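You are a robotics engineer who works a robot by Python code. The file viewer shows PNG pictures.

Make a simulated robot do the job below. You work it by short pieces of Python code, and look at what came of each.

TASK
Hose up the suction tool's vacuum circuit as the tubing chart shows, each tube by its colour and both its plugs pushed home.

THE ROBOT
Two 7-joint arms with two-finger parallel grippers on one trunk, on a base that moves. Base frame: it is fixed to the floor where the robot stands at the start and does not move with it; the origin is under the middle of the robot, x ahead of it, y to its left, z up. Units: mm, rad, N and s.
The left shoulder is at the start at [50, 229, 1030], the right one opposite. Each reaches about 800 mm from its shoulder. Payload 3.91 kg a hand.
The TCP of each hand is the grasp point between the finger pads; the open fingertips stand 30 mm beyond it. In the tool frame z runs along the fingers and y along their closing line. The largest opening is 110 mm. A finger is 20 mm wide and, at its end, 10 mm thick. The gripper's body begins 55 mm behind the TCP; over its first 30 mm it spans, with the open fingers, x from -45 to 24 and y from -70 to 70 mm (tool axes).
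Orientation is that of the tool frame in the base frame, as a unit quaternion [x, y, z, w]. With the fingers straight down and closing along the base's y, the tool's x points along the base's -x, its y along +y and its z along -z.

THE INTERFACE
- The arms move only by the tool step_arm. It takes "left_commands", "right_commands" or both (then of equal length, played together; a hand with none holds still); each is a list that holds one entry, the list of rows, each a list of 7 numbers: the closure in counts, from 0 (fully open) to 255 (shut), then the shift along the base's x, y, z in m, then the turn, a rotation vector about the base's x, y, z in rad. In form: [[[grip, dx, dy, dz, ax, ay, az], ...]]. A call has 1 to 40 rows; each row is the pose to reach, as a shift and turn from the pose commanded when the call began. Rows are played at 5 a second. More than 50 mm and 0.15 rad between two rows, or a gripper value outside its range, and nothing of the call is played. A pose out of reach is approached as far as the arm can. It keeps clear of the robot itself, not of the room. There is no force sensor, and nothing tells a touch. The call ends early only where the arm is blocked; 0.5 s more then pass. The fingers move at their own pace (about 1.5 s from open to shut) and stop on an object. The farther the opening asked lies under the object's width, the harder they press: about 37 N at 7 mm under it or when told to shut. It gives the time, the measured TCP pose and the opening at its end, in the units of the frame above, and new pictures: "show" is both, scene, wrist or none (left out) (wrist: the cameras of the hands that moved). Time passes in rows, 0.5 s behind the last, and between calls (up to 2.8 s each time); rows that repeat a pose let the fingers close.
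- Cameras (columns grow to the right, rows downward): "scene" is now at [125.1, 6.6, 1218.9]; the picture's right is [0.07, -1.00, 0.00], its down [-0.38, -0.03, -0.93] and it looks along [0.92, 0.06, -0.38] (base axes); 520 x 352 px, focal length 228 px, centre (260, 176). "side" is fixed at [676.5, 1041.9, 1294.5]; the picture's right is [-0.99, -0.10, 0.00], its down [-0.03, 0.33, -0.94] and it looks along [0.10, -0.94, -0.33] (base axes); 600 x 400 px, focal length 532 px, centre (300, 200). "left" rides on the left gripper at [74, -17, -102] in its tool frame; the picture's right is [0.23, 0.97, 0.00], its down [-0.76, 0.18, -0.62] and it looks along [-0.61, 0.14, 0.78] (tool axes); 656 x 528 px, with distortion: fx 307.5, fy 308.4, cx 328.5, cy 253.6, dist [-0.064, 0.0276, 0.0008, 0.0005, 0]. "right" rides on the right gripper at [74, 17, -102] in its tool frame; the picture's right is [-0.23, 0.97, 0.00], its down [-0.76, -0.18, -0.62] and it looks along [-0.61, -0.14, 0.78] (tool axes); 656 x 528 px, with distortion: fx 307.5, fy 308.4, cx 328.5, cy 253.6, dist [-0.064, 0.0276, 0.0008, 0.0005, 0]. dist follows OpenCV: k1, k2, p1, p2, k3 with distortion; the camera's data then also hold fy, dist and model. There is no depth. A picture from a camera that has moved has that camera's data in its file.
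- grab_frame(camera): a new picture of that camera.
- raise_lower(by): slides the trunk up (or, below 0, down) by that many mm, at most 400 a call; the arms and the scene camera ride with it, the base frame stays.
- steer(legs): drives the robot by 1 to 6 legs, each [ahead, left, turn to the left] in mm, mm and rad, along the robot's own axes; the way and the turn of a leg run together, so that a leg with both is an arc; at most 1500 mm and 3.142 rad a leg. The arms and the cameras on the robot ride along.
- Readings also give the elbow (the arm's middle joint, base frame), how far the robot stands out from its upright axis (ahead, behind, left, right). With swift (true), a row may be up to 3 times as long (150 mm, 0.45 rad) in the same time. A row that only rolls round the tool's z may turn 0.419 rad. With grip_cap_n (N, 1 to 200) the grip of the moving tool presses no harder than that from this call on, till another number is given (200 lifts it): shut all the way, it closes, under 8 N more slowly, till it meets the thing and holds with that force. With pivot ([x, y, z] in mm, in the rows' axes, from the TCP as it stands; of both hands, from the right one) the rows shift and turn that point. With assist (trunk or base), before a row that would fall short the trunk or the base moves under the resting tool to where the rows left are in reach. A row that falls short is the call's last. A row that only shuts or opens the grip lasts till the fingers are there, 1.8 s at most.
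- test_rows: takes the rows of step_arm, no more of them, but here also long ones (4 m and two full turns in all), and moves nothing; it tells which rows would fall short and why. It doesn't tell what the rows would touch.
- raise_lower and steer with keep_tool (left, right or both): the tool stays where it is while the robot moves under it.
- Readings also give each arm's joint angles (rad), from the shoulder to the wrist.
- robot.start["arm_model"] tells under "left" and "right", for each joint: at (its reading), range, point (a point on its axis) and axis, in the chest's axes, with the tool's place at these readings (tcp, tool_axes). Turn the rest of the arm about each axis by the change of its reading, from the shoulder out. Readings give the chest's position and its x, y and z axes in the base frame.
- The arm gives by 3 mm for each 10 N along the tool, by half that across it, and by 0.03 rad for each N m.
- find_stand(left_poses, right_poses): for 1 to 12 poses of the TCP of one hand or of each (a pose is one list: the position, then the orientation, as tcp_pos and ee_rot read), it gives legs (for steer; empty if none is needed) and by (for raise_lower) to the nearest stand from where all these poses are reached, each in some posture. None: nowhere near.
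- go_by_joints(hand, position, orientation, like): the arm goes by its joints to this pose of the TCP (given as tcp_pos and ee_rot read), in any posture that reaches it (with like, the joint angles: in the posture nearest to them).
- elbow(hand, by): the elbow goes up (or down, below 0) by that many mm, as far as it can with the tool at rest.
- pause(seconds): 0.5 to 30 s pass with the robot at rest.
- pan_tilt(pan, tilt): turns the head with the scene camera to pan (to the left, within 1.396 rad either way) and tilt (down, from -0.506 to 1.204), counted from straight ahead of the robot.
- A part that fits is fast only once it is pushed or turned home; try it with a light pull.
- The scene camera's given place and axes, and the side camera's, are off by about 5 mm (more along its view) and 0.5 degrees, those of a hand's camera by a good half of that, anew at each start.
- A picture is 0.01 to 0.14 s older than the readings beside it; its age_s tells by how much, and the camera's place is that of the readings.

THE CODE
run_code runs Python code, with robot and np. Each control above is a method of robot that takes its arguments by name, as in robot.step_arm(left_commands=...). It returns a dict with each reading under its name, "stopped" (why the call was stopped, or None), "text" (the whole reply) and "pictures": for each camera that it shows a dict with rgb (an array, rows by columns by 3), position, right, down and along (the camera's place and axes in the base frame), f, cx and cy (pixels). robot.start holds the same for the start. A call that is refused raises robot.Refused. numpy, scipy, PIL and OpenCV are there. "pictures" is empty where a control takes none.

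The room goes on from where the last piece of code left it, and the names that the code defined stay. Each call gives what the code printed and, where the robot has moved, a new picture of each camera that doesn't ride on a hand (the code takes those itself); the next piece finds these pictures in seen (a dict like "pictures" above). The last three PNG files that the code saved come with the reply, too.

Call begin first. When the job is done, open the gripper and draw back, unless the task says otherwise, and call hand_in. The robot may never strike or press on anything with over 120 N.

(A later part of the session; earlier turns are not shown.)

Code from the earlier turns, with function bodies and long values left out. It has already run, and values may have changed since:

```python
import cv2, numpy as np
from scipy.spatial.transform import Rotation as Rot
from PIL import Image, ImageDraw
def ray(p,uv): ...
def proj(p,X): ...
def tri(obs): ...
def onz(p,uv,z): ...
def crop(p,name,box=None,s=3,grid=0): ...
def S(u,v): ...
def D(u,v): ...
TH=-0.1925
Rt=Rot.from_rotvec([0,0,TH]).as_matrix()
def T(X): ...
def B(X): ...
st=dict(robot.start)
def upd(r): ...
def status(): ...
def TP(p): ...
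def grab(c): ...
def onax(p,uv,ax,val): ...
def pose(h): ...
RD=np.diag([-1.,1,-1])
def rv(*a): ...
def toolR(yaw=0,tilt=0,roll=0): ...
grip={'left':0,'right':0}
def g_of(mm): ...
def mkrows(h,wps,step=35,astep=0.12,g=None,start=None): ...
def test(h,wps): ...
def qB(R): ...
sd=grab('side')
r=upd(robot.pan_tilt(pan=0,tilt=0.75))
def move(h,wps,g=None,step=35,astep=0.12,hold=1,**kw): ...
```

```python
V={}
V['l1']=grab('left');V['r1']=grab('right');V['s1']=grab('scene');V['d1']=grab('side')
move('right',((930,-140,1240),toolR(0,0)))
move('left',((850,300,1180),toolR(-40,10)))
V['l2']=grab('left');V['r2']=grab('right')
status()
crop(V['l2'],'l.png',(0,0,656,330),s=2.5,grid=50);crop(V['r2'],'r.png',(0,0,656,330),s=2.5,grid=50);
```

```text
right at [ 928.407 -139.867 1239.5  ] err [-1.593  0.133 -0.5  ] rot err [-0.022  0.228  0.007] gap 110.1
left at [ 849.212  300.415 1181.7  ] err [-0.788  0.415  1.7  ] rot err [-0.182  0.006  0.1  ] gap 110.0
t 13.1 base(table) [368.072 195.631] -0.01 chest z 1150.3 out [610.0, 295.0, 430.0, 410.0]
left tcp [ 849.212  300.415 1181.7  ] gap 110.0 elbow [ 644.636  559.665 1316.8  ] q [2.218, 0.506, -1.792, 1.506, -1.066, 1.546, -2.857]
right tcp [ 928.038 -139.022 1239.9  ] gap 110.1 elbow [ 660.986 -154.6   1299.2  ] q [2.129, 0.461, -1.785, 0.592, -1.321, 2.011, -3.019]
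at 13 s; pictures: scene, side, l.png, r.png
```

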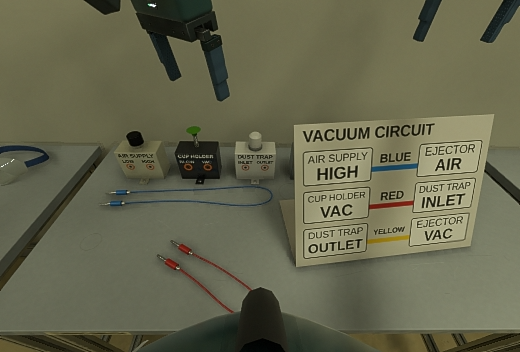

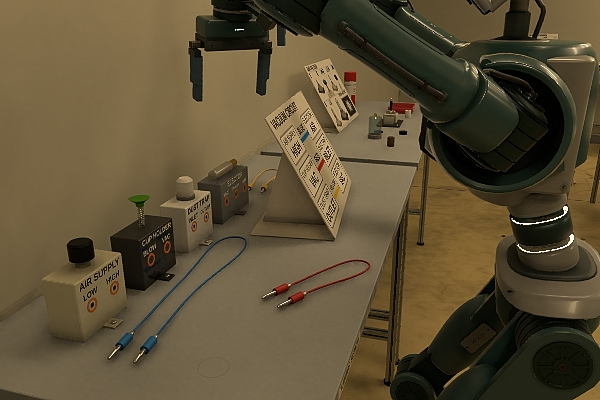

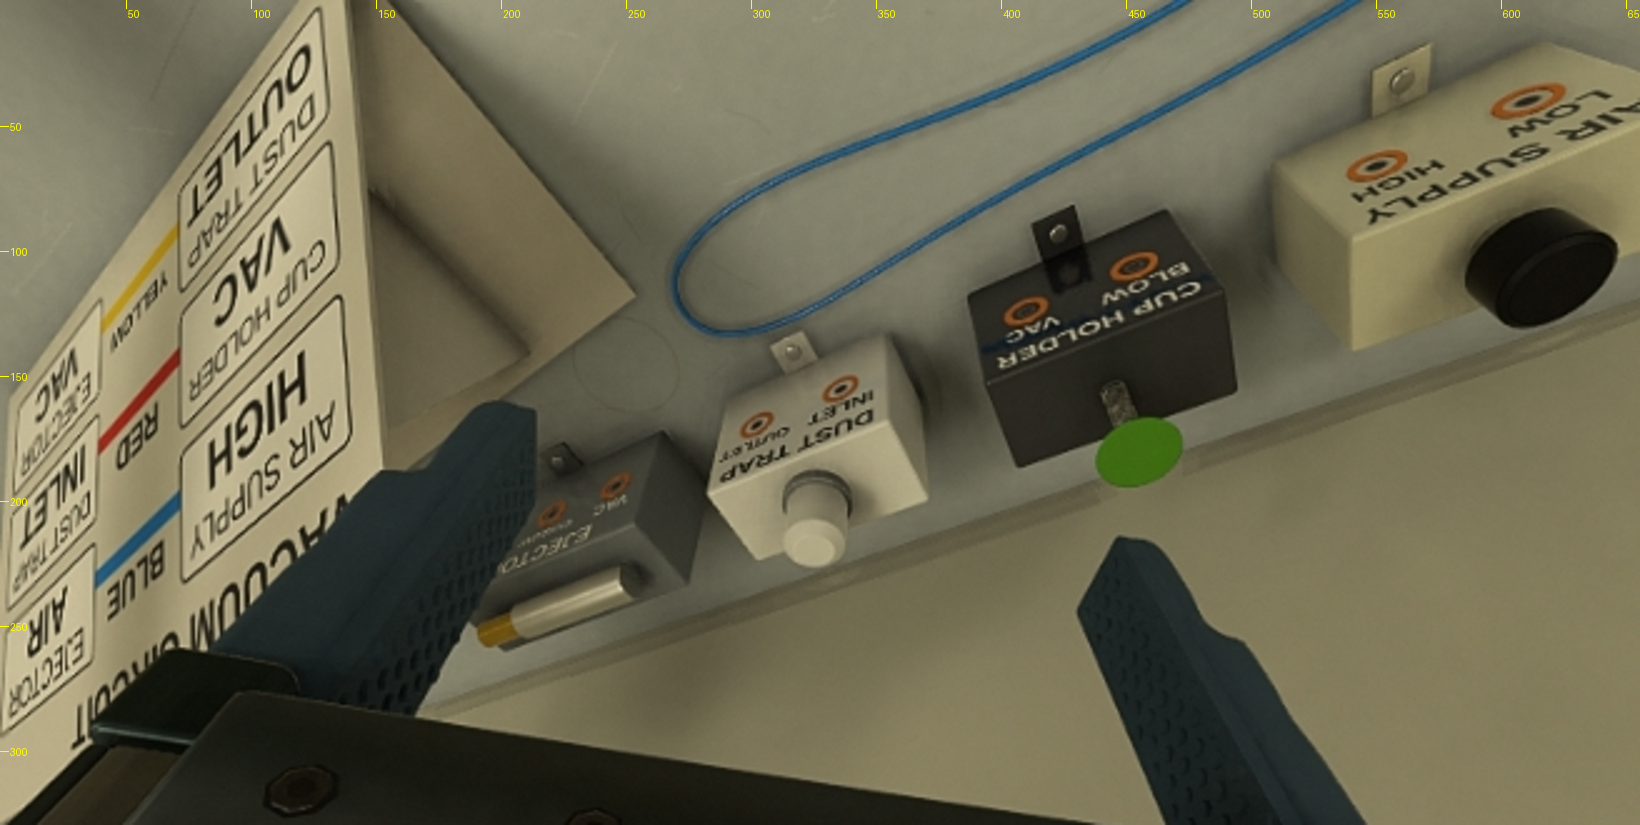

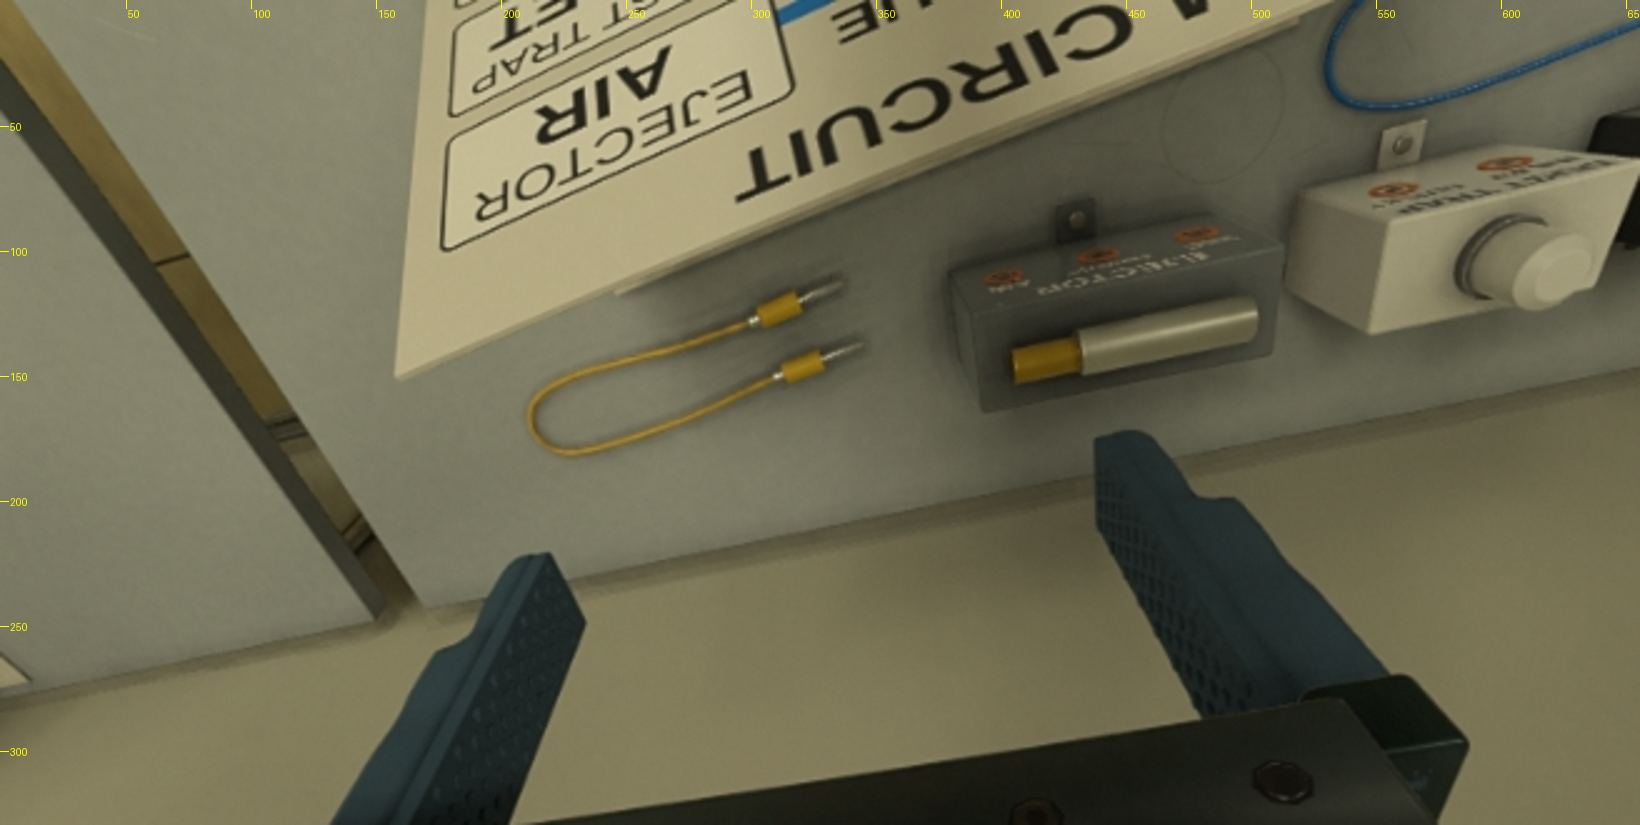

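```python
def q(u,v,s=2.5,o=(0,0)): return (o[0]+(u+.5)/s-.5,o[1]+(v+.5)/s-.5)
l1,r1,l2,r2,s1,d1=[V[k] for k in('l1','r1','l2','r2','s1','d1')]
print('eVAC',tri([(l2,q(616,486)),(r2,q(1197,234)),(d1,D(680,603)),(l1,q(246,244,1.5))]))
print('eEXH',tri([(l2,q(552,514)),(r2,q(1098,257)),(d1,D(708,580)),(l1,q(202,236,1.5))]))
print('eAIR',tri([(r2,q(1003,278)),(d1,D(733,561)),(l1,q(157,227,1.5))]))
print('OUT',tri([(l2,q(757,425)),(r2,q(1393,190)),(d1,D(619,650))]))
print('IN',tri([(l2,q(840,389)),(r2,q(1504,163)),(d1,D(583,679))]))
print('cVAC',tri([(l2,q(1026,311)),(d1,D(502,741)),(l1,q(454,286,1.5))]))
print('HIGH',tri([(l2,q(1377,166)),(d1,D(344,862)),(l1,q(570,310,1.5))]))
print('chart TR',tri([(r2,q(396,377)),(d1,D(902,272)),(s1,(494,114))]))
print('chart TL',tri([(r1,q(648,351,1.5)),(l1,q(208,217,1.5)),(d1,D(796,356)),(s1,(294,124))]))
print('chart BL',tri([(r1,q(568,123,1.5)),(d1,D(1003,718)),(s1,(296,267))]))
print('chart BR',tri([(r1,q(266,246,1.5)),(s1,(465,246))]))
print('plate back L',tri([(l2,q(635,296)),(d1,D(750,705)),(l1,q(311,178,1.5)),(r2,q(1300,22))]))
print('plate back R',onz(r2,q(615,293),830))
print('wedge back L',tri([(l2,q(530,353)),(d1,D(791,661)),(l1,q(243,164,1.5))]))
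for n,uv in [('y1tip',(843,284)),('y1 body f',(798,302)),('y1 body b',(760,317)),('y2tip',(863,344)),('y2 f',(821,360)),('y2 b',(783,374)),('loop',(530,420)),('wall',(800,527)),('corner',(428,607))]:
    print(n,onz(r2,q(*uv),833))
print('ej top cyl', tri([(r2,q(1250,318)),(l2,q(630,580)),(d1,D(636,527))]))
crop(d1,'a.png',(230,80,370,250),7,10)
crop(l1,'b.png',(0,0,260,220),5,20)
```

```text
eVAC (array([976.83 ,  65.426, 875.342]), [6.2, 8.7, 5.8, 6.4])
eEXH (array([976.641,  10.486, 876.467]), [7.0, 9.1, 6.4, 6.2])
eAIR (array([977.256, -44.983, 879.365]), [7.3, 3.0, 8.8])
OUT (array([979.74 , 170.983, 874.905]), [8.1, 6.5, 5.2])
IN (array([979.821, 226.888, 874.044]), [7.6, 6.4, 4.8])
cVAC (array([972.046, 339.921, 879.597]), [1.7, 2.8, 3.1])
HIGH (array([974.042, 502.708, 877.731]), [1.5, 2.6, 3.2])
chart TR (array([ 902.879, -281.612, 1091.648]), [7.2, 8.4, 8.5])
chart TL (array([ 849.513,  130.907, 1091.691]), [7.7, 9.7, 3.7, 0.8])
chart BL (array([706.026, 113.333, 835.103]), [6.7, 3.8, 5.7])
chart BR (array([ 775.896, -328.98 ,  782.013]), [3.6, 3.6])
plate back L (array([893.1  , 133.21 , 826.468]), [5.0, 5.2, 6.5, 10.2])
plate back R [ 951.53  -279.104  830.   ]
wedge back L (array([884.446,  59.362, 839.423]), [3.0, 1.9, 3.6])
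y1tip [ 979.157 -136.353  833.   ]
y1 body f [ 983.367 -166.548  833.   ]
y1 body b [ 986.818 -192.632  833.   ]
y2tip [1018.808 -131.443  833.   ]
y2 f [1022.904 -160.7    833.   ]
y2 b [1026.32 -187.7   833.  ]
loop [1016.328 -368.824  833.   ]
wall [1143.61  -205.203  833.   ]
corner [1146.098 -526.77   833.   ]
ej top cyl (array([1009.679,   69.738,  937.544]), [5.5, 8.1, 4.6])
at 13 s; pictures: a.png, b.png
```

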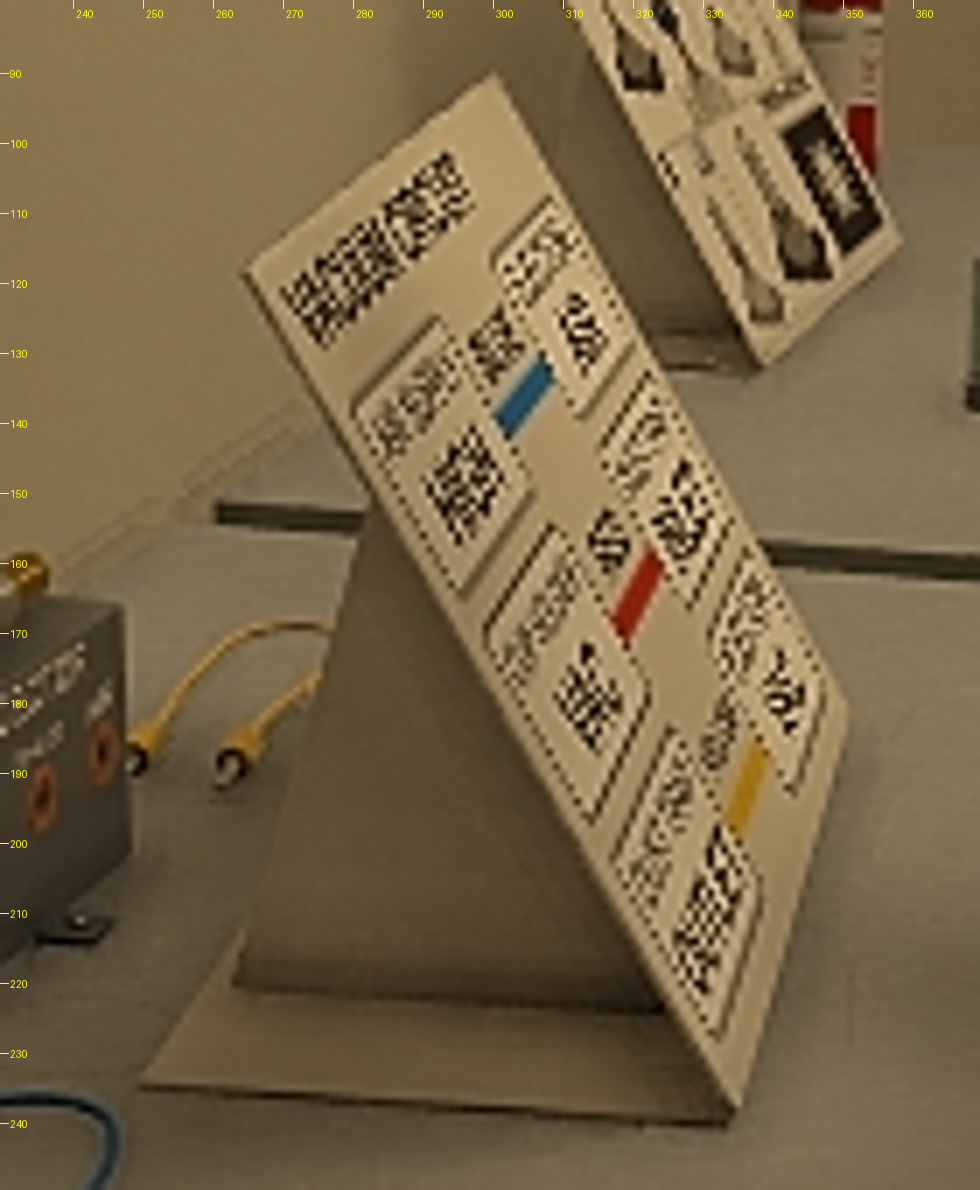

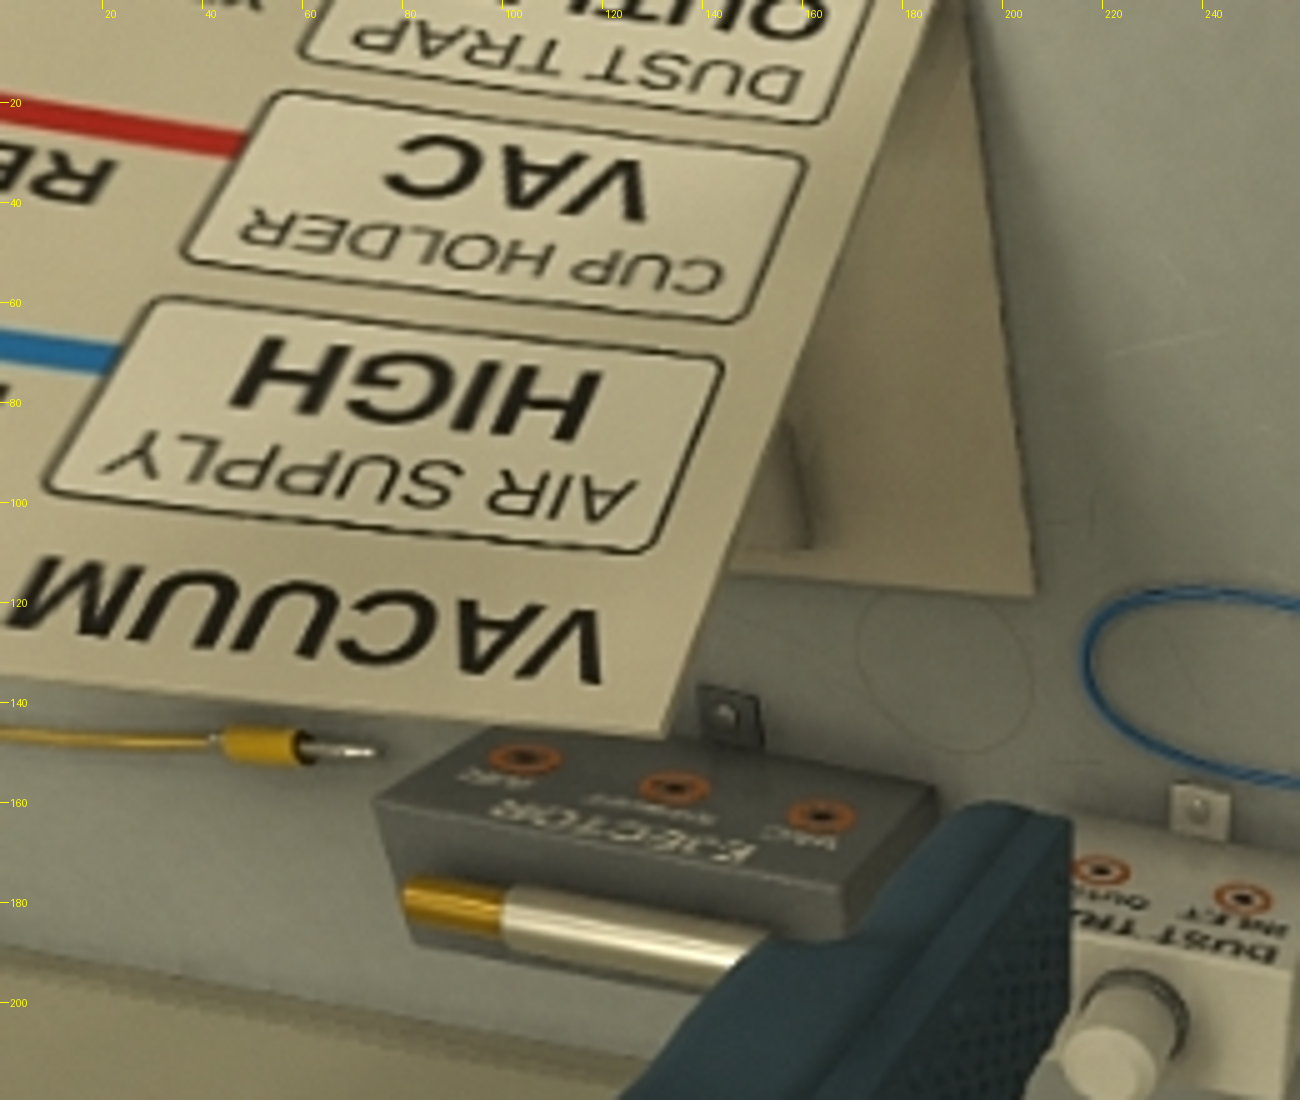

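```python
CAL={'left':[V['l1'],V['l2']],'right':[V['r1'],V['r2']]}
test('left',[((850,400,1050),toolR(0,25)),((870,420,960),toolR(0,35))])
move('left',((840,400,1080),toolR(0,20)));CAL['left'].append(grab('left'))
move('left',((870,420,960),toolR(0,35)));CAL['left'].append(grab('left'))
status()
crop(CAL['left'][-2],'a.png',(0,0,656,330),s=2,grid=50);crop(CAL['left'][-1],'b.png',(0,0,656,330),s=2.5,grid=50);
```

```text
every row is in reach
left at [ 840.289  400.557 1079.6  ] err [ 0.289  0.557 -0.4  ] rot err [-0.056  0.085  0.062] gap 110.0
left at [869.505 419.496 959.3  ] err [-0.495 -0.504 -0.7  ] rot err [ 0.176  0.041 -0.229] gap 110.0
t 16.1 base(table) [368.072 195.631] -0.01 chest z 1150.7 out [610.0, 295.0, 534.0, 410.0]
left tcp [869.505 419.496 959.3  ] gap 110.0 elbow [ 611.62   657.964 1216.8  ] q [1.974, 0.911, -2.175, 2.08, -2.131, 1.004, -1.759]
right tcp [ 928.137 -139.003 1239.9  ] gap 110.1 elbow [ 660.986 -154.6   1299.2  ] q [2.129, 0.461, -1.784, 0.593, -1.321, 2.011, -3.018]
at 16 s; pictures: scene, side, a.png, b.png
```

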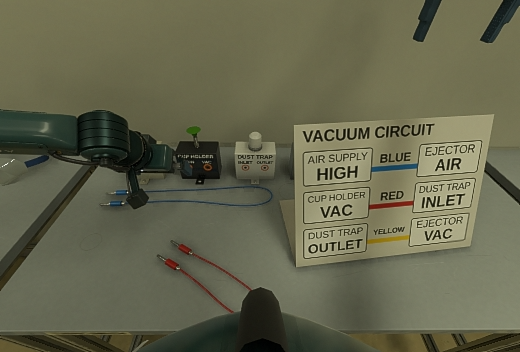

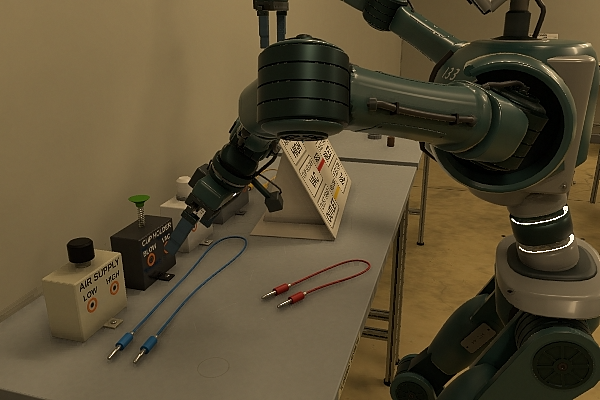

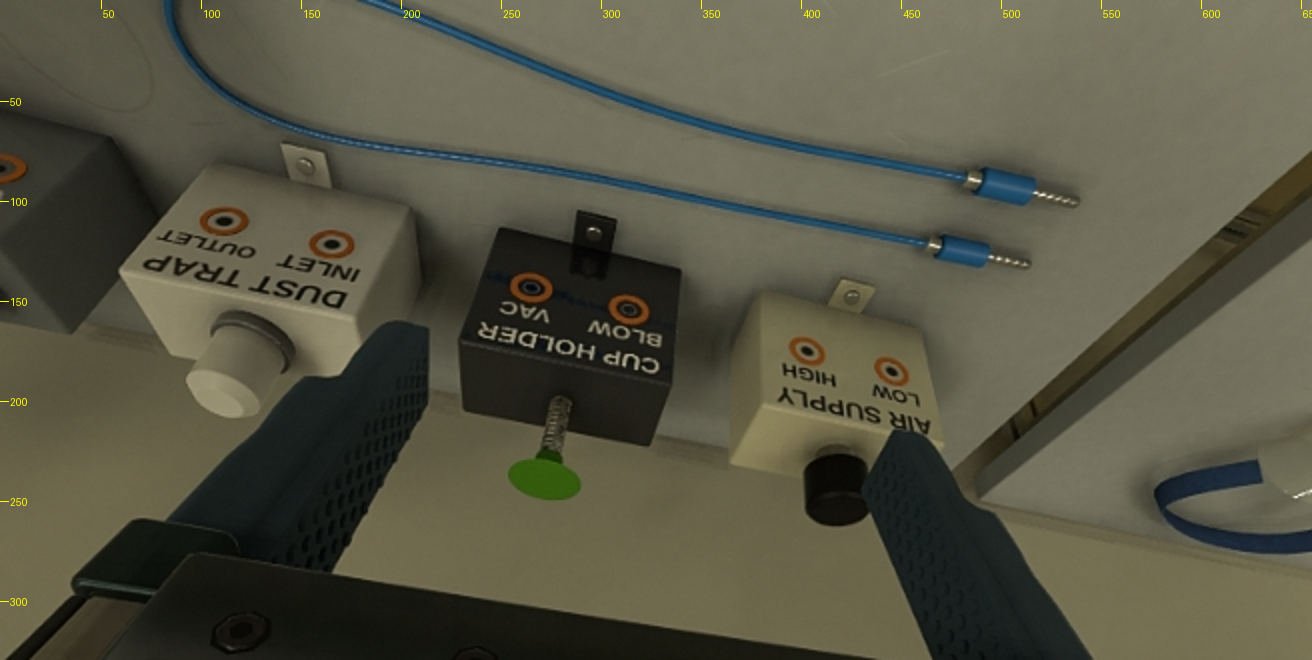

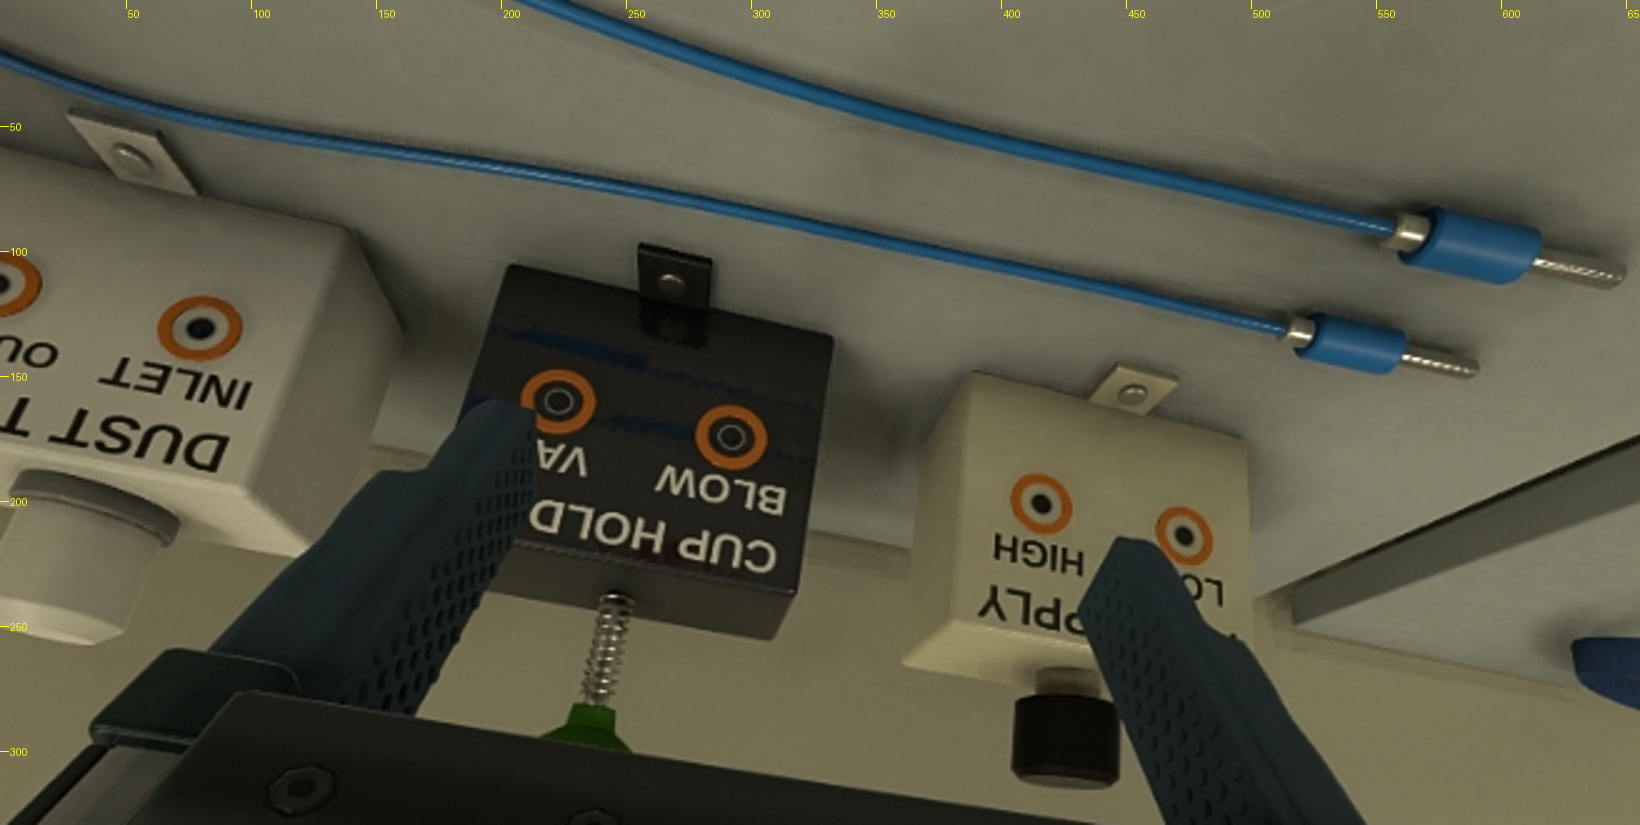

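```python
def rx(a): return rv(np.radians(a),0,0)
Lp=[((880,450,950),toolR(-30,40)),((880,420,960),toolR(30,30)),((870,380,970),rx(-25)@toolR(0,25)),((870,400,960),rx(30)@toolR(0,30)),((900,400,990),toolR(0,0)),((890,300,960),toolR(-25,30))]
test('left',Lp)
for p in Lp:
    move('left',p,hold=2);CAL['left'].append(grab('left'))
status()
def sheet(ps,name,box=(0,0,656,330),s=1,cols=3):
    ims=[crop(p,None,box,s) for p in ps];w,h=ims[0].size
    out=Image.new('RGB',(w*cols,h*((len(ims)+cols-1)//cols)))
    for i,im in enumerate(ims): out.paste(im,(w*(i%cols),h*(i//cols)))
    out.save(name)
sheet(CAL['left'][-6:],'a.png',cols=2)
```

```text
every row is in reach
left at [880.81 449.31 949.4 ] err [ 0.81 -0.69 -0.6 ] rot err [-0.078 -0.064  0.133] gap 110.0
left at [878.588 419.942 961.4  ] err [-1.412 -0.058  1.4  ] rot err [-0.268  0.21  -0.08 ] gap 110.0
left at [871.566 379.655 968.3  ] err [ 1.566 -0.345 -1.7  ] rot err [ 0.328 -0.287  0.132] gap 110.0
left at [870.177 400.372 961.6  ] err [0.177 0.372 1.6  ] rot err [ 0.034  0.272 -0.108] gap 110.0
left at [899.533 399.777 989.5  ] err [-0.467 -0.223 -0.5  ] rot err [-0.228 -0.022  0.475] gap 110.0
left at [890.012 301.745 961.7  ] err [0.012 1.745 1.7  ] rot err [-0.057 -0.33   0.084] gap 110.0
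t 28.0 base(table) [368.072 195.631] -0.01 chest z 1151.3 out [610.0, 295.0, 472.0, 411.0]
left tcp [890.012 301.745 961.7  ] gap 110.0 elbow [ 669.825  601.354 1196.8  ] q [1.785, 0.661, -1.922, 1.868, -1.897, 0.956, -2.218]
right tcp [ 928.412 -138.847 1239.8  ] gap 110.1 elbow [ 658.996 -156.414 1296.6  ] q [2.121, 0.466, -1.756, 0.6, -1.344, 2.014, -3.012]
at 28 s; pictures: scene, side, a.png
```

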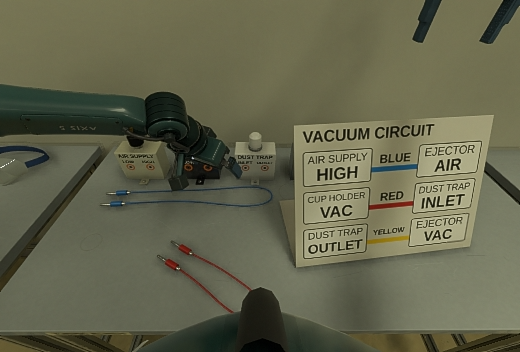

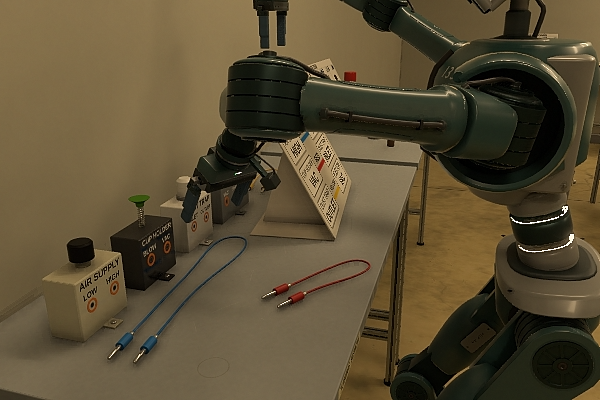

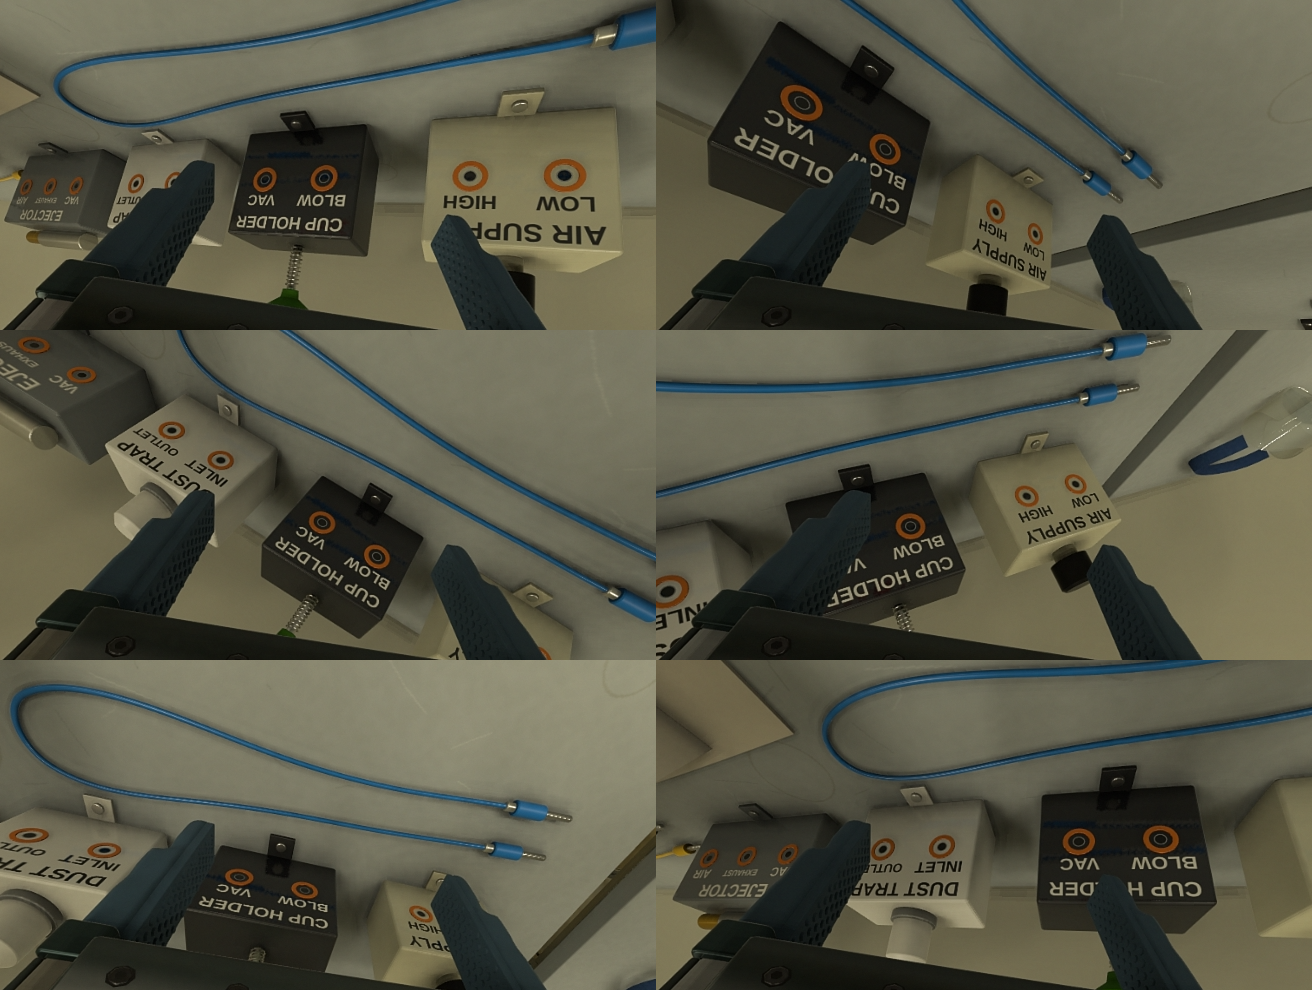

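```python
from scipy.optimize import least_squares
from scipy import ndimage as ndi
SOCK={'LOW':np.array([974,559,878.]),'HIGH':np.array([974,503,878.]),'BLOW':np.array([974,396,878.]),'cVAC':np.array([974,340,878.]),'INLET':np.array([974,232,878.]),'OUTLET':np.array([974,176,878.]),'eVAC':np.array([974,68,878.]),'EXH':np.array([974,12,878.]),'AIR':np.array([974,-44,878.])}
def rect(p,C,half=22,res=.25,e1=(0,-1,0),e2=(0,0,-1)):
    a=np.arange(-half,half+1e-6,res);A,Bb=np.meshgrid(a,a)
    X=np.array(C)+A[...,None]*np.array(e1)+Bb[...,None]*np.array(e2)
    uv=proj(p,X.reshape(-1,3)).reshape(len(a),len(a),2).astype(np.float32)
    return cv2.remap(p['rgb'],uv[...,0],uv[...,1],cv2.INTER_CUBIC),a
def orange(im):
    im=im.astype(float);R,G,Bl=im[...,0],im[...,1],im[...,2]
    return np.clip(R-G*1.12,0,None)
def ring(p,C,half=26):
    if (np.array(C)-p['position'])@p['along']<30: return None
    uv=proj(p,C);H,W=p['rgb'].shape[:2]
    if not(4<uv[0]<W-4 and 4<uv[1]<H-4): return None
    im,a=rect(p,C,half,.5);o=orange(im).astype(np.float32)
    t=np.arange(-13,13.01,.5);r=np.hypot(*np.meshgrid(t,t))
    tp=ndi.gaussian_filter(((r>7.3)&(r<11)).astype(np.float32),1.5)
    m=cv2.matchTemplate(o,tp,cv2.TM_CCOEFF_NORMED);i,j=np.unravel_index(m.argmax(),m.shape)
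    if i in(0,m.shape[0]-1) or j in(0,m.shape[1]-1): return None
    di=.5*(m[i-1,j]-m[i+1,j])/(m[i-1,j]-2*m[i,j]+m[i+1,j]);dj=.5*(m[i,j-1]-m[i,j+1])/(m[i,j-1]-2*m[i,j]+m[i,j+1])
    X=np.array(C)+np.array([0,-(a[0]+13+(j+dj)*.5),-(a[0]+13+(i+di)*.5)])
    patch=o[i:i+len(t),j:j+len(t)];ang=np.arctan2(*np.meshgrid(t,t))
    sec=[patch[(r>8)&(r<10.3)&(np.floor((ang+np.pi)/(2*np.pi)*12)%12==k)].mean() for k in range(12)]
    return proj(p,X),float(m.max()),min(sec)/(max(sec)+1e-6),X
def detect(ps,fix=lambda p:p):
    obs=[]
    for i,p in enumerate(ps):
        for n,C in SOCK.items():
            r=ring(fix(p),C)
            if r and r[1]>.7 and r[2]>.45: obs.append((i,n,r[0],r[1],r[2],r[3]))
    return obs
obsL=detect(CAL['left'])
for o in obsL: print(o[0],o[1],o[2],round(o[3],2),round(o[4],2),o[5])
ims=[rect(CAL['left'][4],SOCK[n],22,.1)[0] for n in('LOW','HIGH','BLOW')]
Image.fromarray(np.hstack(ims)).save('a.png')
for p in CAL['left'][:4]: print(p['tR'].T@(p['position']-p['tp']),p['tR'].T@p['along'],p['tR'].T@p['right'])
```

```text
0 LOW [404.731 211.204] 0.73 0.53 [974.    557.269 871.38 ]
0 HIGH [379.811 205.996] 0.75 0.59 [974.    501.652 871.057]
0 INLET [248.189 179.256] 0.8 0.46 [974.    227.897 869.1  ]
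0 OUTLET [219.707 173.757] 0.8 0.5 [974.    171.803 869.168]
0 eVAC [163.909 162.852] 0.71 0.51 [974.     63.716 868.263]
0 EXH [134.479 157.053] 0.72 0.6 [974.      7.632 867.489]
0 AIR [104.663 151.342] 0.71 0.49 [974.    -47.871 867.458]
1 LOW [610.591  39.837] 0.92 0.64 [974.    559.36  877.175]
1 HIGH [550.136  65.832] 0.92 0.63 [974.    504.434 876.37 ]
1 BLOW [453.208 106.163] 0.84 0.72 [974.    396.898 875.01 ]
1 cVAC [409.902 124.069] 0.82 0.7 [974.    341.258 874.137]
1 INLET [335.703 155.147] 0.89 0.69 [974.    232.446 872.324]
1 OUTLET [302.184 169.485] 0.88 0.62 [974.    176.17  871.535]
1 eVAC [245.844 193.931] 0.76 0.52 [974.     67.991 869.903]
1 EXH [220.398 205.281] 0.72 0.53 [974.     12.264 869.574]
2 LOW [445.513 185.219] 0.94 0.81 [974.    560.33  872.109]
2 HIGH [403.228 175.05 ] 0.94 0.78 [974.    504.858 871.913]
2 BLOW [314.077 154.297] 0.89 0.85 [974.    396.191 871.442]
2 cVAC [265.247 143.38 ] 0.89 0.86 [974.    340.124 871.223]
2 INLET [165.432 121.715] 0.92 0.86 [974.    230.447 870.73 ]
2 OUTLET [111.588 110.051] 0.91 0.73 [974.    173.832 870.422]
3 LOW [473.468 214.   ] 0.95 0.86 [974.    561.331 872.266]
3 HIGH [416.271 201.12 ] 0.95 0.92 [974.    505.754 872.113]
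3 BLOW [292.119 174.332] 0.94 0.89 [974.    397.054 871.92 ]
3 INLET [ 79.517 130.949] 0.92 0.84 [974.    231.418 871.57 ]
4 LOW [564.131 174.938] 0.95 0.93 [974.    562.623 871.724]
4 HIGH [469.604 175.668] 0.95 0.89 [974.    507.09  871.367]
4 BLOW [323.476 177.784] 0.94 0.86 [974.    398.378 870.682]
4 cVAC [264.314 179.275] 0.93 0.81 [974.    342.26  870.364]
4 OUTLET [135.374 183.244] 0.92 0.79 [974.    175.618 869.08 ]
4 eVAC [ 75.741 185.31 ] 0.87 0.72 [974.     66.614 868.41 ]
4 EXH [ 49.644 186.057] 0.85 0.71 [974.     10.176 867.971]
4 AIR [ 25.877 186.634] 0.84 0.71 [974.    -46.372 867.509]
5 LOW [379.076 233.627] 0.95 0.84 [974.    558.741 871.136]
5 HIGH [339.447 211.03 ] 0.95 0.86 [974.    503.406 871.057]
5 BLOW [229.003 148.911] 0.94 0.92 [974.    394.906 871.021]
5 cVAC [145.805 102.486] 0.92 0.91 [974.    338.836 870.977]
6 BLOW [376.462 226.093] 0.94 0.92 [974.    397.805 872.629]
6 cVAC [321.686 192.057] 0.94 0.91 [974.    341.992 872.493]
6 INLET [220.116 129.639] 0.94 0.89 [974.    232.823 872.14 ]
6 OUTLET [171.218  99.828] 0.94 0.81 [974.    176.558 871.988]
6 eVAC [81.231 44.468] 0.91 0.8 [974.     68.356 871.62 ]
6 EXH [33.718 14.633] 0.91 0.79 [974.     12.579 871.48 ]
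7 LOW [419.362 153.568] 0.95 0.91 [974.    560.914 871.601]
7 HIGH [370.476 165.761] 0.95 0.92 [974.    505.18  871.622]
7 BLOW [254.148 195.723] 0.94 0.91 [974.    396.391 871.596]
8 HIGH [420.826 253.345] 0.93 0.74 [974.    505.203 873.644]
8 BLOW [304.238 229.641] 0.9 0.86 [974.    396.555 873.072]
8 cVAC [238.879 216.538] 0.89 0.78 [974.    340.288 872.78 ]
8 INLET [103.933 189.715] 0.9 0.72 [974.    229.987 872.12 ]
8 OUTLET [ 28.795 174.78 ] 0.88 0.71 [974.    172.943 871.837]
9 BLOW [504.183 178.678] 0.96 0.89 [974.    396.662 873.069]
9 cVAC [422.289 181.032] 0.95 0.92 [974.    341.158 872.665]
9 INLET [285.263 186.14 ] 0.94 0.84 [974.    232.33  871.869]
9 OUTLET [226.175 188.864] 0.94 0.83 [974.    176.034 871.441]
9 eVAC [131.45  193.733] 0.91 0.78 [974.     67.493 870.64 ]
9 EXH [ 90.279 195.862] 0.89 0.8 [974.     11.416 870.194]
9 AIR [ 52.63  197.824] 0.87 0.79 [974.   -45.   869.89]
[  75.237  -17.93  -102.2  ] [-0.607  0.141  0.782] [0.226 0.974 0.   ]
[  74.136  -18.059 -102.565] [-0.608  0.14   0.782] [ 0.224  0.975 -0.   ]
[  74.249  -17.134 -102.929] [-0.606  0.14   0.783] [0.226 0.974 0.   ]
[  73.594  -16.958 -104.471] [-0.607  0.141  0.782] [0.228 0.974 0.001]
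at 28 s; pictures: a.png
```

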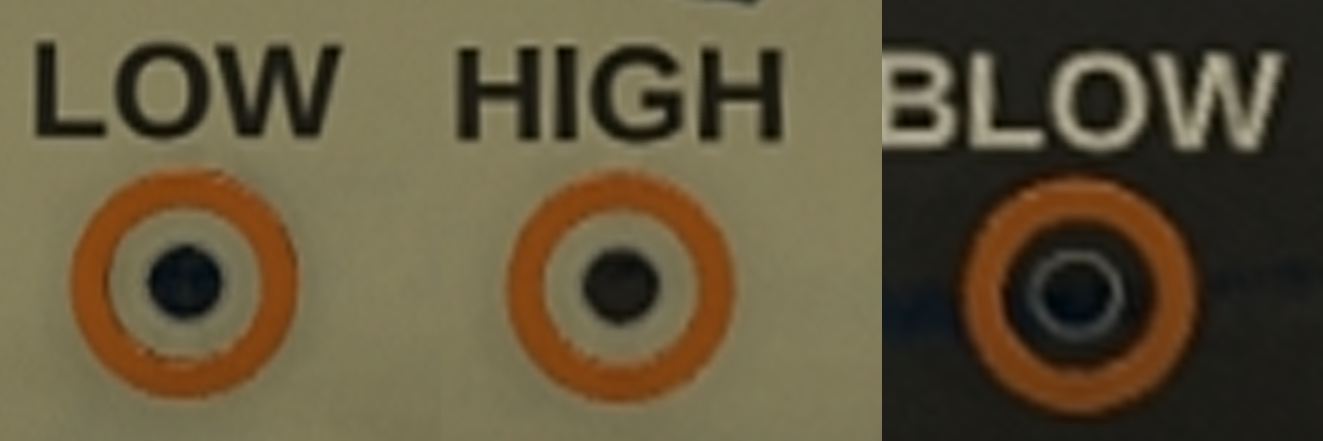

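```python
def camR(p): return np.stack([p['right'],p['down'],p['along']],1)
def corr(p,c):
    R=camR(p);q_=dict(p);q_['position']=p['position']+R@c[:3];R=R@rv(*c[3:6])
    q_['right'],q_['down'],q_['along']=R.T;return q_
MN={}
for h in('left','right'):
    Rm=Rot.from_matrix([p['tR'].T@camR(p) for p in CAL[h]]).mean().as_matrix()
    MN[h]=(np.mean([p['tR'].T@(p['position']-p['tp']) for p in CAL[h]],0),Rm)
print(MN)
def viatcp(p,h):
    q_=dict(p);q_['position']=p['tp']+p['tR']@MN[h][0];q_['right'],q_['down'],q_['along']=(p['tR']@MN[h][1]).T;return q_
names=list(SOCK)
for mode in('cam','tcp'):
    ps=CAL['left'] if mode=='cam' else [viatcp(p,'left') for p in CAL['left']]
    def res(x):
        S_=x[6:].reshape(-1,3)
        return np.concatenate([np.concatenate([proj(corr(ps[o[0]],x[:6]),S_[names.index(o[1])])-o[2] for o in obsL]),x[:3]/3*.3,x[3:6]/.005*.3])
    s=least_squares(res,np.r_[np.zeros(6),np.ravel([SOCK[n] for n in names])],x_scale='jac')
    print(mode,'rms',np.sqrt(np.mean(s.fun**2)),s.x[:3],np.degrees(s.x[3:6]));print(s.x[6:].reshape(-1,3))
    e=s.fun[:-6].reshape(-1,2)
    for i in range(len(ps)): print(i,e[[o[0]==i for o in obsL]].mean(0),e[[o[0]==i for o in obsL]].std(0))
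```

```text
{'left': (array([  74.319,  -17.42 , -103.189]), array([[ 0.226, -0.762, -0.607],
       [ 0.974,  0.177,  0.141],
       [-0.   , -0.623,  0.782]])), 'right': (array([  73.126,   18.204, -103.781]), array([[-0.226, -0.762, -0.607],
       [ 0.974, -0.178, -0.14 ],
       [-0.001, -0.623,  0.783]]))}
cam rms 0.5068988730730766 [-1.155 -1.007  2.136] [-0.212  0.44  -0.423]
[[975.574 562.235 869.886]
 [975.728 506.437 870.182]
 [976.759 397.414 870.212]
 [977.302 341.031 869.768]
 [976.167 232.876 871.952]
 [977.256 175.905 870.877]
 [977.845  69.091 870.98 ]
 [978.115  14.015 871.11 ]
 [977.679 -41.27  871.297]]
0 [0.153 0.41 ] [0.294 0.166]
1 [0.077 0.143] [0.119 0.228]
2 [0.01  0.065] [0.106 0.189]
3 [-0.29  -0.813] [0.157 0.18 ]
4 [-0.281  0.294] [0.22  0.161]
5 [0.549 0.698] [0.17  0.224]
6 [-0.638 -0.834] [0.262 0.299]
7 [-0.361 -0.829] [0.134 0.153]
8 [0.02  0.467] [0.769 0.247]
9 [0.657 0.119] [0.363 0.269]
tcp rms 0.3625919310747176 [-1.512 -1.094  4.1  ] [-0.259  0.324 -0.288]
[[977.224 561.305 869.853]
 [977.427 505.494 869.849]
 [977.57  396.732 870.247]
 [977.695 340.866 870.365]
 [978.42  231.852 869.933]
 [978.4   175.757 870.081]
 [978.443  68.625 870.211]
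 [978.615  13.459 870.2  ]
 [978.105 -41.453 870.771]]
0 [0.148 0.065] [0.257 0.132]
1 [0.004 0.196] [0.124 0.16 ]
2 [ 0.017 -0.428] [0.066 0.106]
3 [-0.298  0.167] [0.369 0.086]
4 [-0.137  0.339] [0.248 0.168]
5 [-0.153 -0.282] [0.156 0.065]
6 [-0.007  0.397] [0.389 0.479]
7 [ 0.5  -0.51] [0.07  0.101]
8 [0.269 0.335] [0.186 0.068]
9 [ 0.057 -0.512] [0.507 0.065]
at 28 s; pictures: none, as the robot has not moved
```

```python
for p in CAL['left']: print(p['tR'].T@(p['position']-p['tp']),np.degrees(Rot.from_matrix(MN['left'][1].T@p['tR'].T@camR(p)).as_rotvec()))
for n,X in zip(names,s.x[6:].reshape(-1,3)): SOCK[n]=X.copy()
CC={'left':s.x[:6].copy(),'right':np.zeros(6)}
move('left',[((820,380,1020),toolR(-10,25)),((720,520,1080),toolR(-30,30))])
Rp=[((850,100,1230),toolR(20,10)),((800,260,1150),toolR(20,15)),((830,330,1060),toolR(30,20)),((830,330,1060),rx(20)@toolR(0,20))]
r=test('right',Rp)
print(r.keys())
```

```text
[  75.237  -17.93  -102.2  ] [-0.039 -0.008 -0.016]
[  74.136  -18.059 -102.565] [-0.041 -0.092  0.119]
[  74.249  -17.134 -102.929] [ 0.069 -0.034 -0.004]
[  73.594  -16.958 -104.471] [ 0.014 -0.007 -0.142]
[  74.025  -17.997 -102.963] [-0.021  0.033 -0.014]
[  74.208  -17.257 -102.342] [ 0.036 -0.002  0.044]
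[  73.746  -17.05  -104.986] [-0.017  0.103 -0.049]
[  74.805  -16.802 -102.755] [-0.113  0.084 -0.008]
[  75.741  -16.265 -104.364] [ 0.045 -0.1    0.063]
[  73.453  -18.747 -102.311] [0.067 0.021 0.008]
left at [ 719.669  519.172 1077.5  ] err [-0.331 -0.828 -2.5  ] rot err [ 0.1    0.039 -0.023] gap 110.0
every row is in reach
dict_keys(['stopped', 'text', 'every row is in reach', 'pictures'])
at 31 s; pictures: scene, side
```

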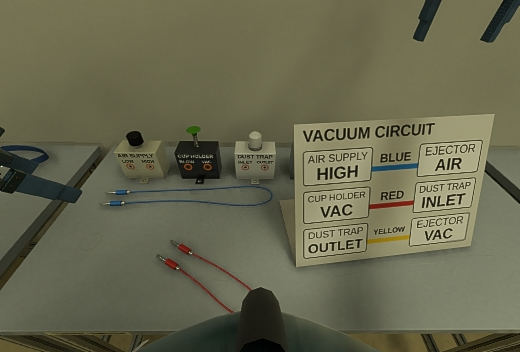

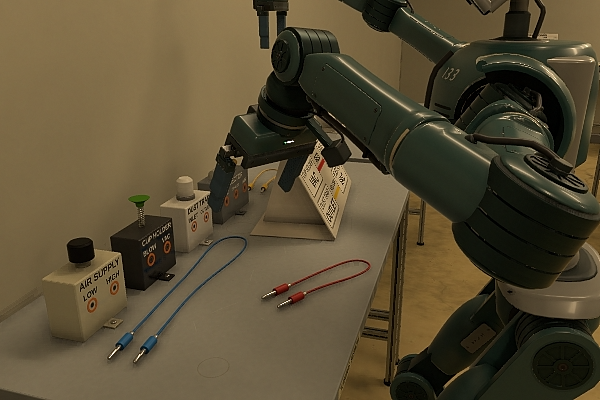

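```python
for p in Rp[:2]:
    move('right',p,hold=2);CAL['right'].append(grab('right'));print(T(st['right_elbow']))
status()
sheet(CAL['right'][-2:],'a.png',cols=2)
```

```text
right at [ 846.875  103.327 1231.3  ] err [-3.125  3.327  1.3  ] rot err [ 0.002  0.104 -0.099] gap 110.1
[ 656.328 -140.633 1314.8  ]
right at [ 800.994  257.701 1151.6  ] err [ 0.994 -2.299  1.6  ] rot err [ 0.126 -0.31   0.405] gap 110.1
[ 679.993  -49.829 1309.2  ]
t 34.5 base(table) [368.091 195.532] -0.01 chest z 1150.0 out [473.0, 295.0, 602.0, 299.0]
left tcp [ 719.886  519.622 1077.8  ] gap 110.0 elbow [ 411.572  736.646 1141.   ] q [2.161, 1.674, -1.749, 2.339, -1.421, 1.393, -2.95]
right tcp [ 800.994  257.701 1151.6  ] gap 110.1 elbow [ 679.993  -49.829 1309.2  ] q [2.11, 0.115, -1.616, 1.503, -1.265, 1.487, -2.114]
at 35 s; pictures: scene, side, a.png
```

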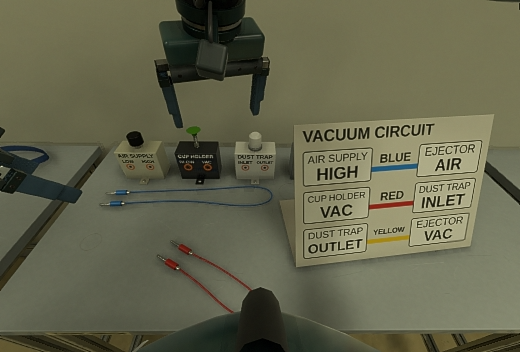

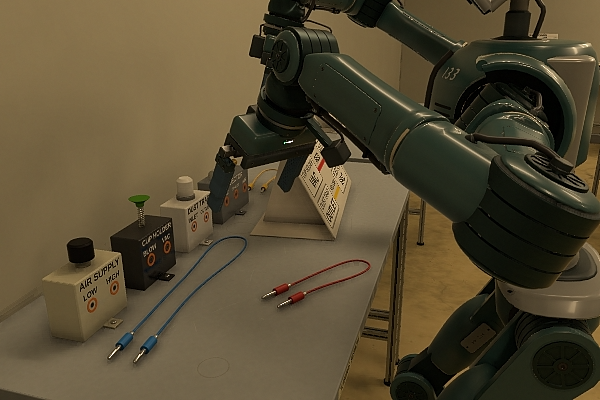

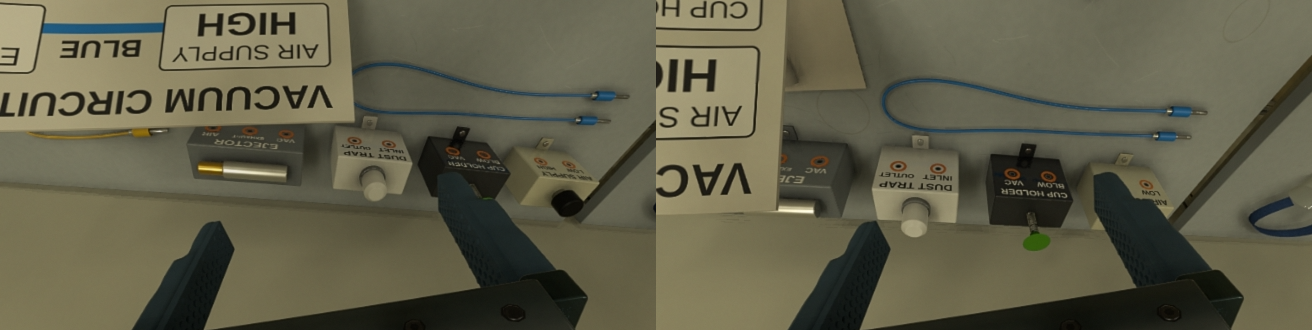

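```python
Rp=[((830,320,1040),toolR(25,20)),((880,330,975),toolR(10,25)),((880,340,975),rx(25)@toolR(0,20)),((880,330,970),toolR(40,30))]
test('right',Rp)
for p in Rp:
    move('right',p,hold=2);CAL['right'].append(grab('right'));print(T(st['right_elbow']))
move('right',((800,270,1150),toolR(20,15)))
sheet(CAL['right'][-4:],'a.png',cols=2)
def fix(p,h): return corr(viatcp(p,h),CC[h]) if h in MN else corr(p,CC[h])
CC['side']=np.zeros(6);CC['scene']=np.zeros(6)
CAL['side']=[V['d1']];CAL['scene']=[V['s1']]
def bundle(hs=('left','right','side')):
    OB={h:detect(CAL[h],lambda p:fix(p,h)) for h in hs}
    views=[(h,i) for h in hs if h in MN for i in range(len(CAL[h]))]
    base={h:[viatcp(p,h) if h in MN else p for p in CAL[h]] for h in hs}
    nc=6*len(hs);ns=3*len(names)
    def res(x):
        S_=x[nc:nc+ns].reshape(-1,3);D_=x[nc+ns:].reshape(-1,6);out=[]
        for k,h in enumerate(hs):
            c=x[6*k:6*k+6]
            for i,p in enumerate(base[h]):
                ob=[o for o in OB[h] if o[0]==i]
                if not ob: continue
                pp=corr(p,c)
                if h in MN: pp=corr(pp,D_[views.index((h,i))])
                out.append(np.ravel(proj(pp,S_[[names.index(o[1]) for o in ob]])-np.squeeze([o[2] for o in ob]))/.15)
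            out+= [c[:3]/(3 if h in MN else 6),c[3:]/(.005 if h in MN else .009)]
        out+=[D_[:,:3].ravel()/.4,D_[:,3:].ravel()/.0012,(S_[:,2]-S_[:,2].mean())/.1]
        A=np.c_[np.ones(len(S_)),S_[:,1]];out.append((S_[:,0]-A@np.linalg.lstsq(A,S_[:,0],rcond=None)[0])/.15)
        return np.concatenate(out)
    s=least_squares(res,np.r_[np.ravel([CC[h] for h in hs]),np.ravel([SOCK[n] for n in names]),np.zeros(6*len(views))],x_scale='jac',max_nfev=8)
    print('rms',np.sqrt(np.mean(s.fun**2)),{h:len(OB[h]) for h in hs})
    for k,h in enumerate(hs): CC[h]=s.x[6*k:6*k+6].copy();print(h,CC[h][:3],np.degrees(CC[h][3:]))
    for n,X in zip(names,s.x[nc:nc+ns].reshape(-1,3)): SOCK[n]=X.copy();print(n,X)
    print(s.x[nc+ns:].reshape(-1,6).std(0)*[1,1,1,57,57,57])
bundle(('left','right'))
```

```text
every row is in reach
right at [ 830.312  321.59  1039.2  ] err [ 0.312  1.59  -0.8  ] rot err [ 0.024  0.061 -0.318] gap 110.1
[ 704.92     6.276 1254.7  ]
right at [879.616 329.468 974.5  ] err [-0.384 -0.532 -0.5  ] rot err [ 0.122 -0.049 -0.002] gap 110.1
[ 707.341   36.192 1217.7  ]
right at [879.785 340.097 973.1  ] err [-0.215  0.097 -1.9  ] rot err [-0.023  0.125  0.128] gap 110.1
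[ 721.553  -17.378 1190.5  ]
right at [879.886 328.604 970.8  ] err [-0.114 -1.396  0.8  ] rot err [-0.114 -0.234 -0.012] gap 110.1
[ 718.576   -8.382 1207.1  ]
right at [ 801.097  270.762 1149.6  ] err [ 1.097  0.762 -0.4  ] rot err [ 0.421  0.125 -0.   ] gap 110.1
rms 0.48186576948156024 {'left': 58, 'right': 27}
left [-1.808 -0.875  4.46 ] [-0.294  0.307 -0.142]
right [ 0.93  -3.133 -5.588] [ 0.234 -0.158 -0.034]
LOW [978.221 561.053 870.312]
HIGH [978.227 505.238 870.321]
BLOW [978.274 396.53  870.355]
cVAC [978.281 340.664 870.371]
INLET [978.305 231.945 870.322]
OUTLET [978.318 176.068 870.321]
eVAC [978.282  69.302 870.328]
EXH [978.299  14.361 870.317]
AIR [978.269 -40.561 870.334]
[0.249 0.293 0.361 0.029 0.046 0.039]
at 42 s; pictures: scene, side, a.png
```

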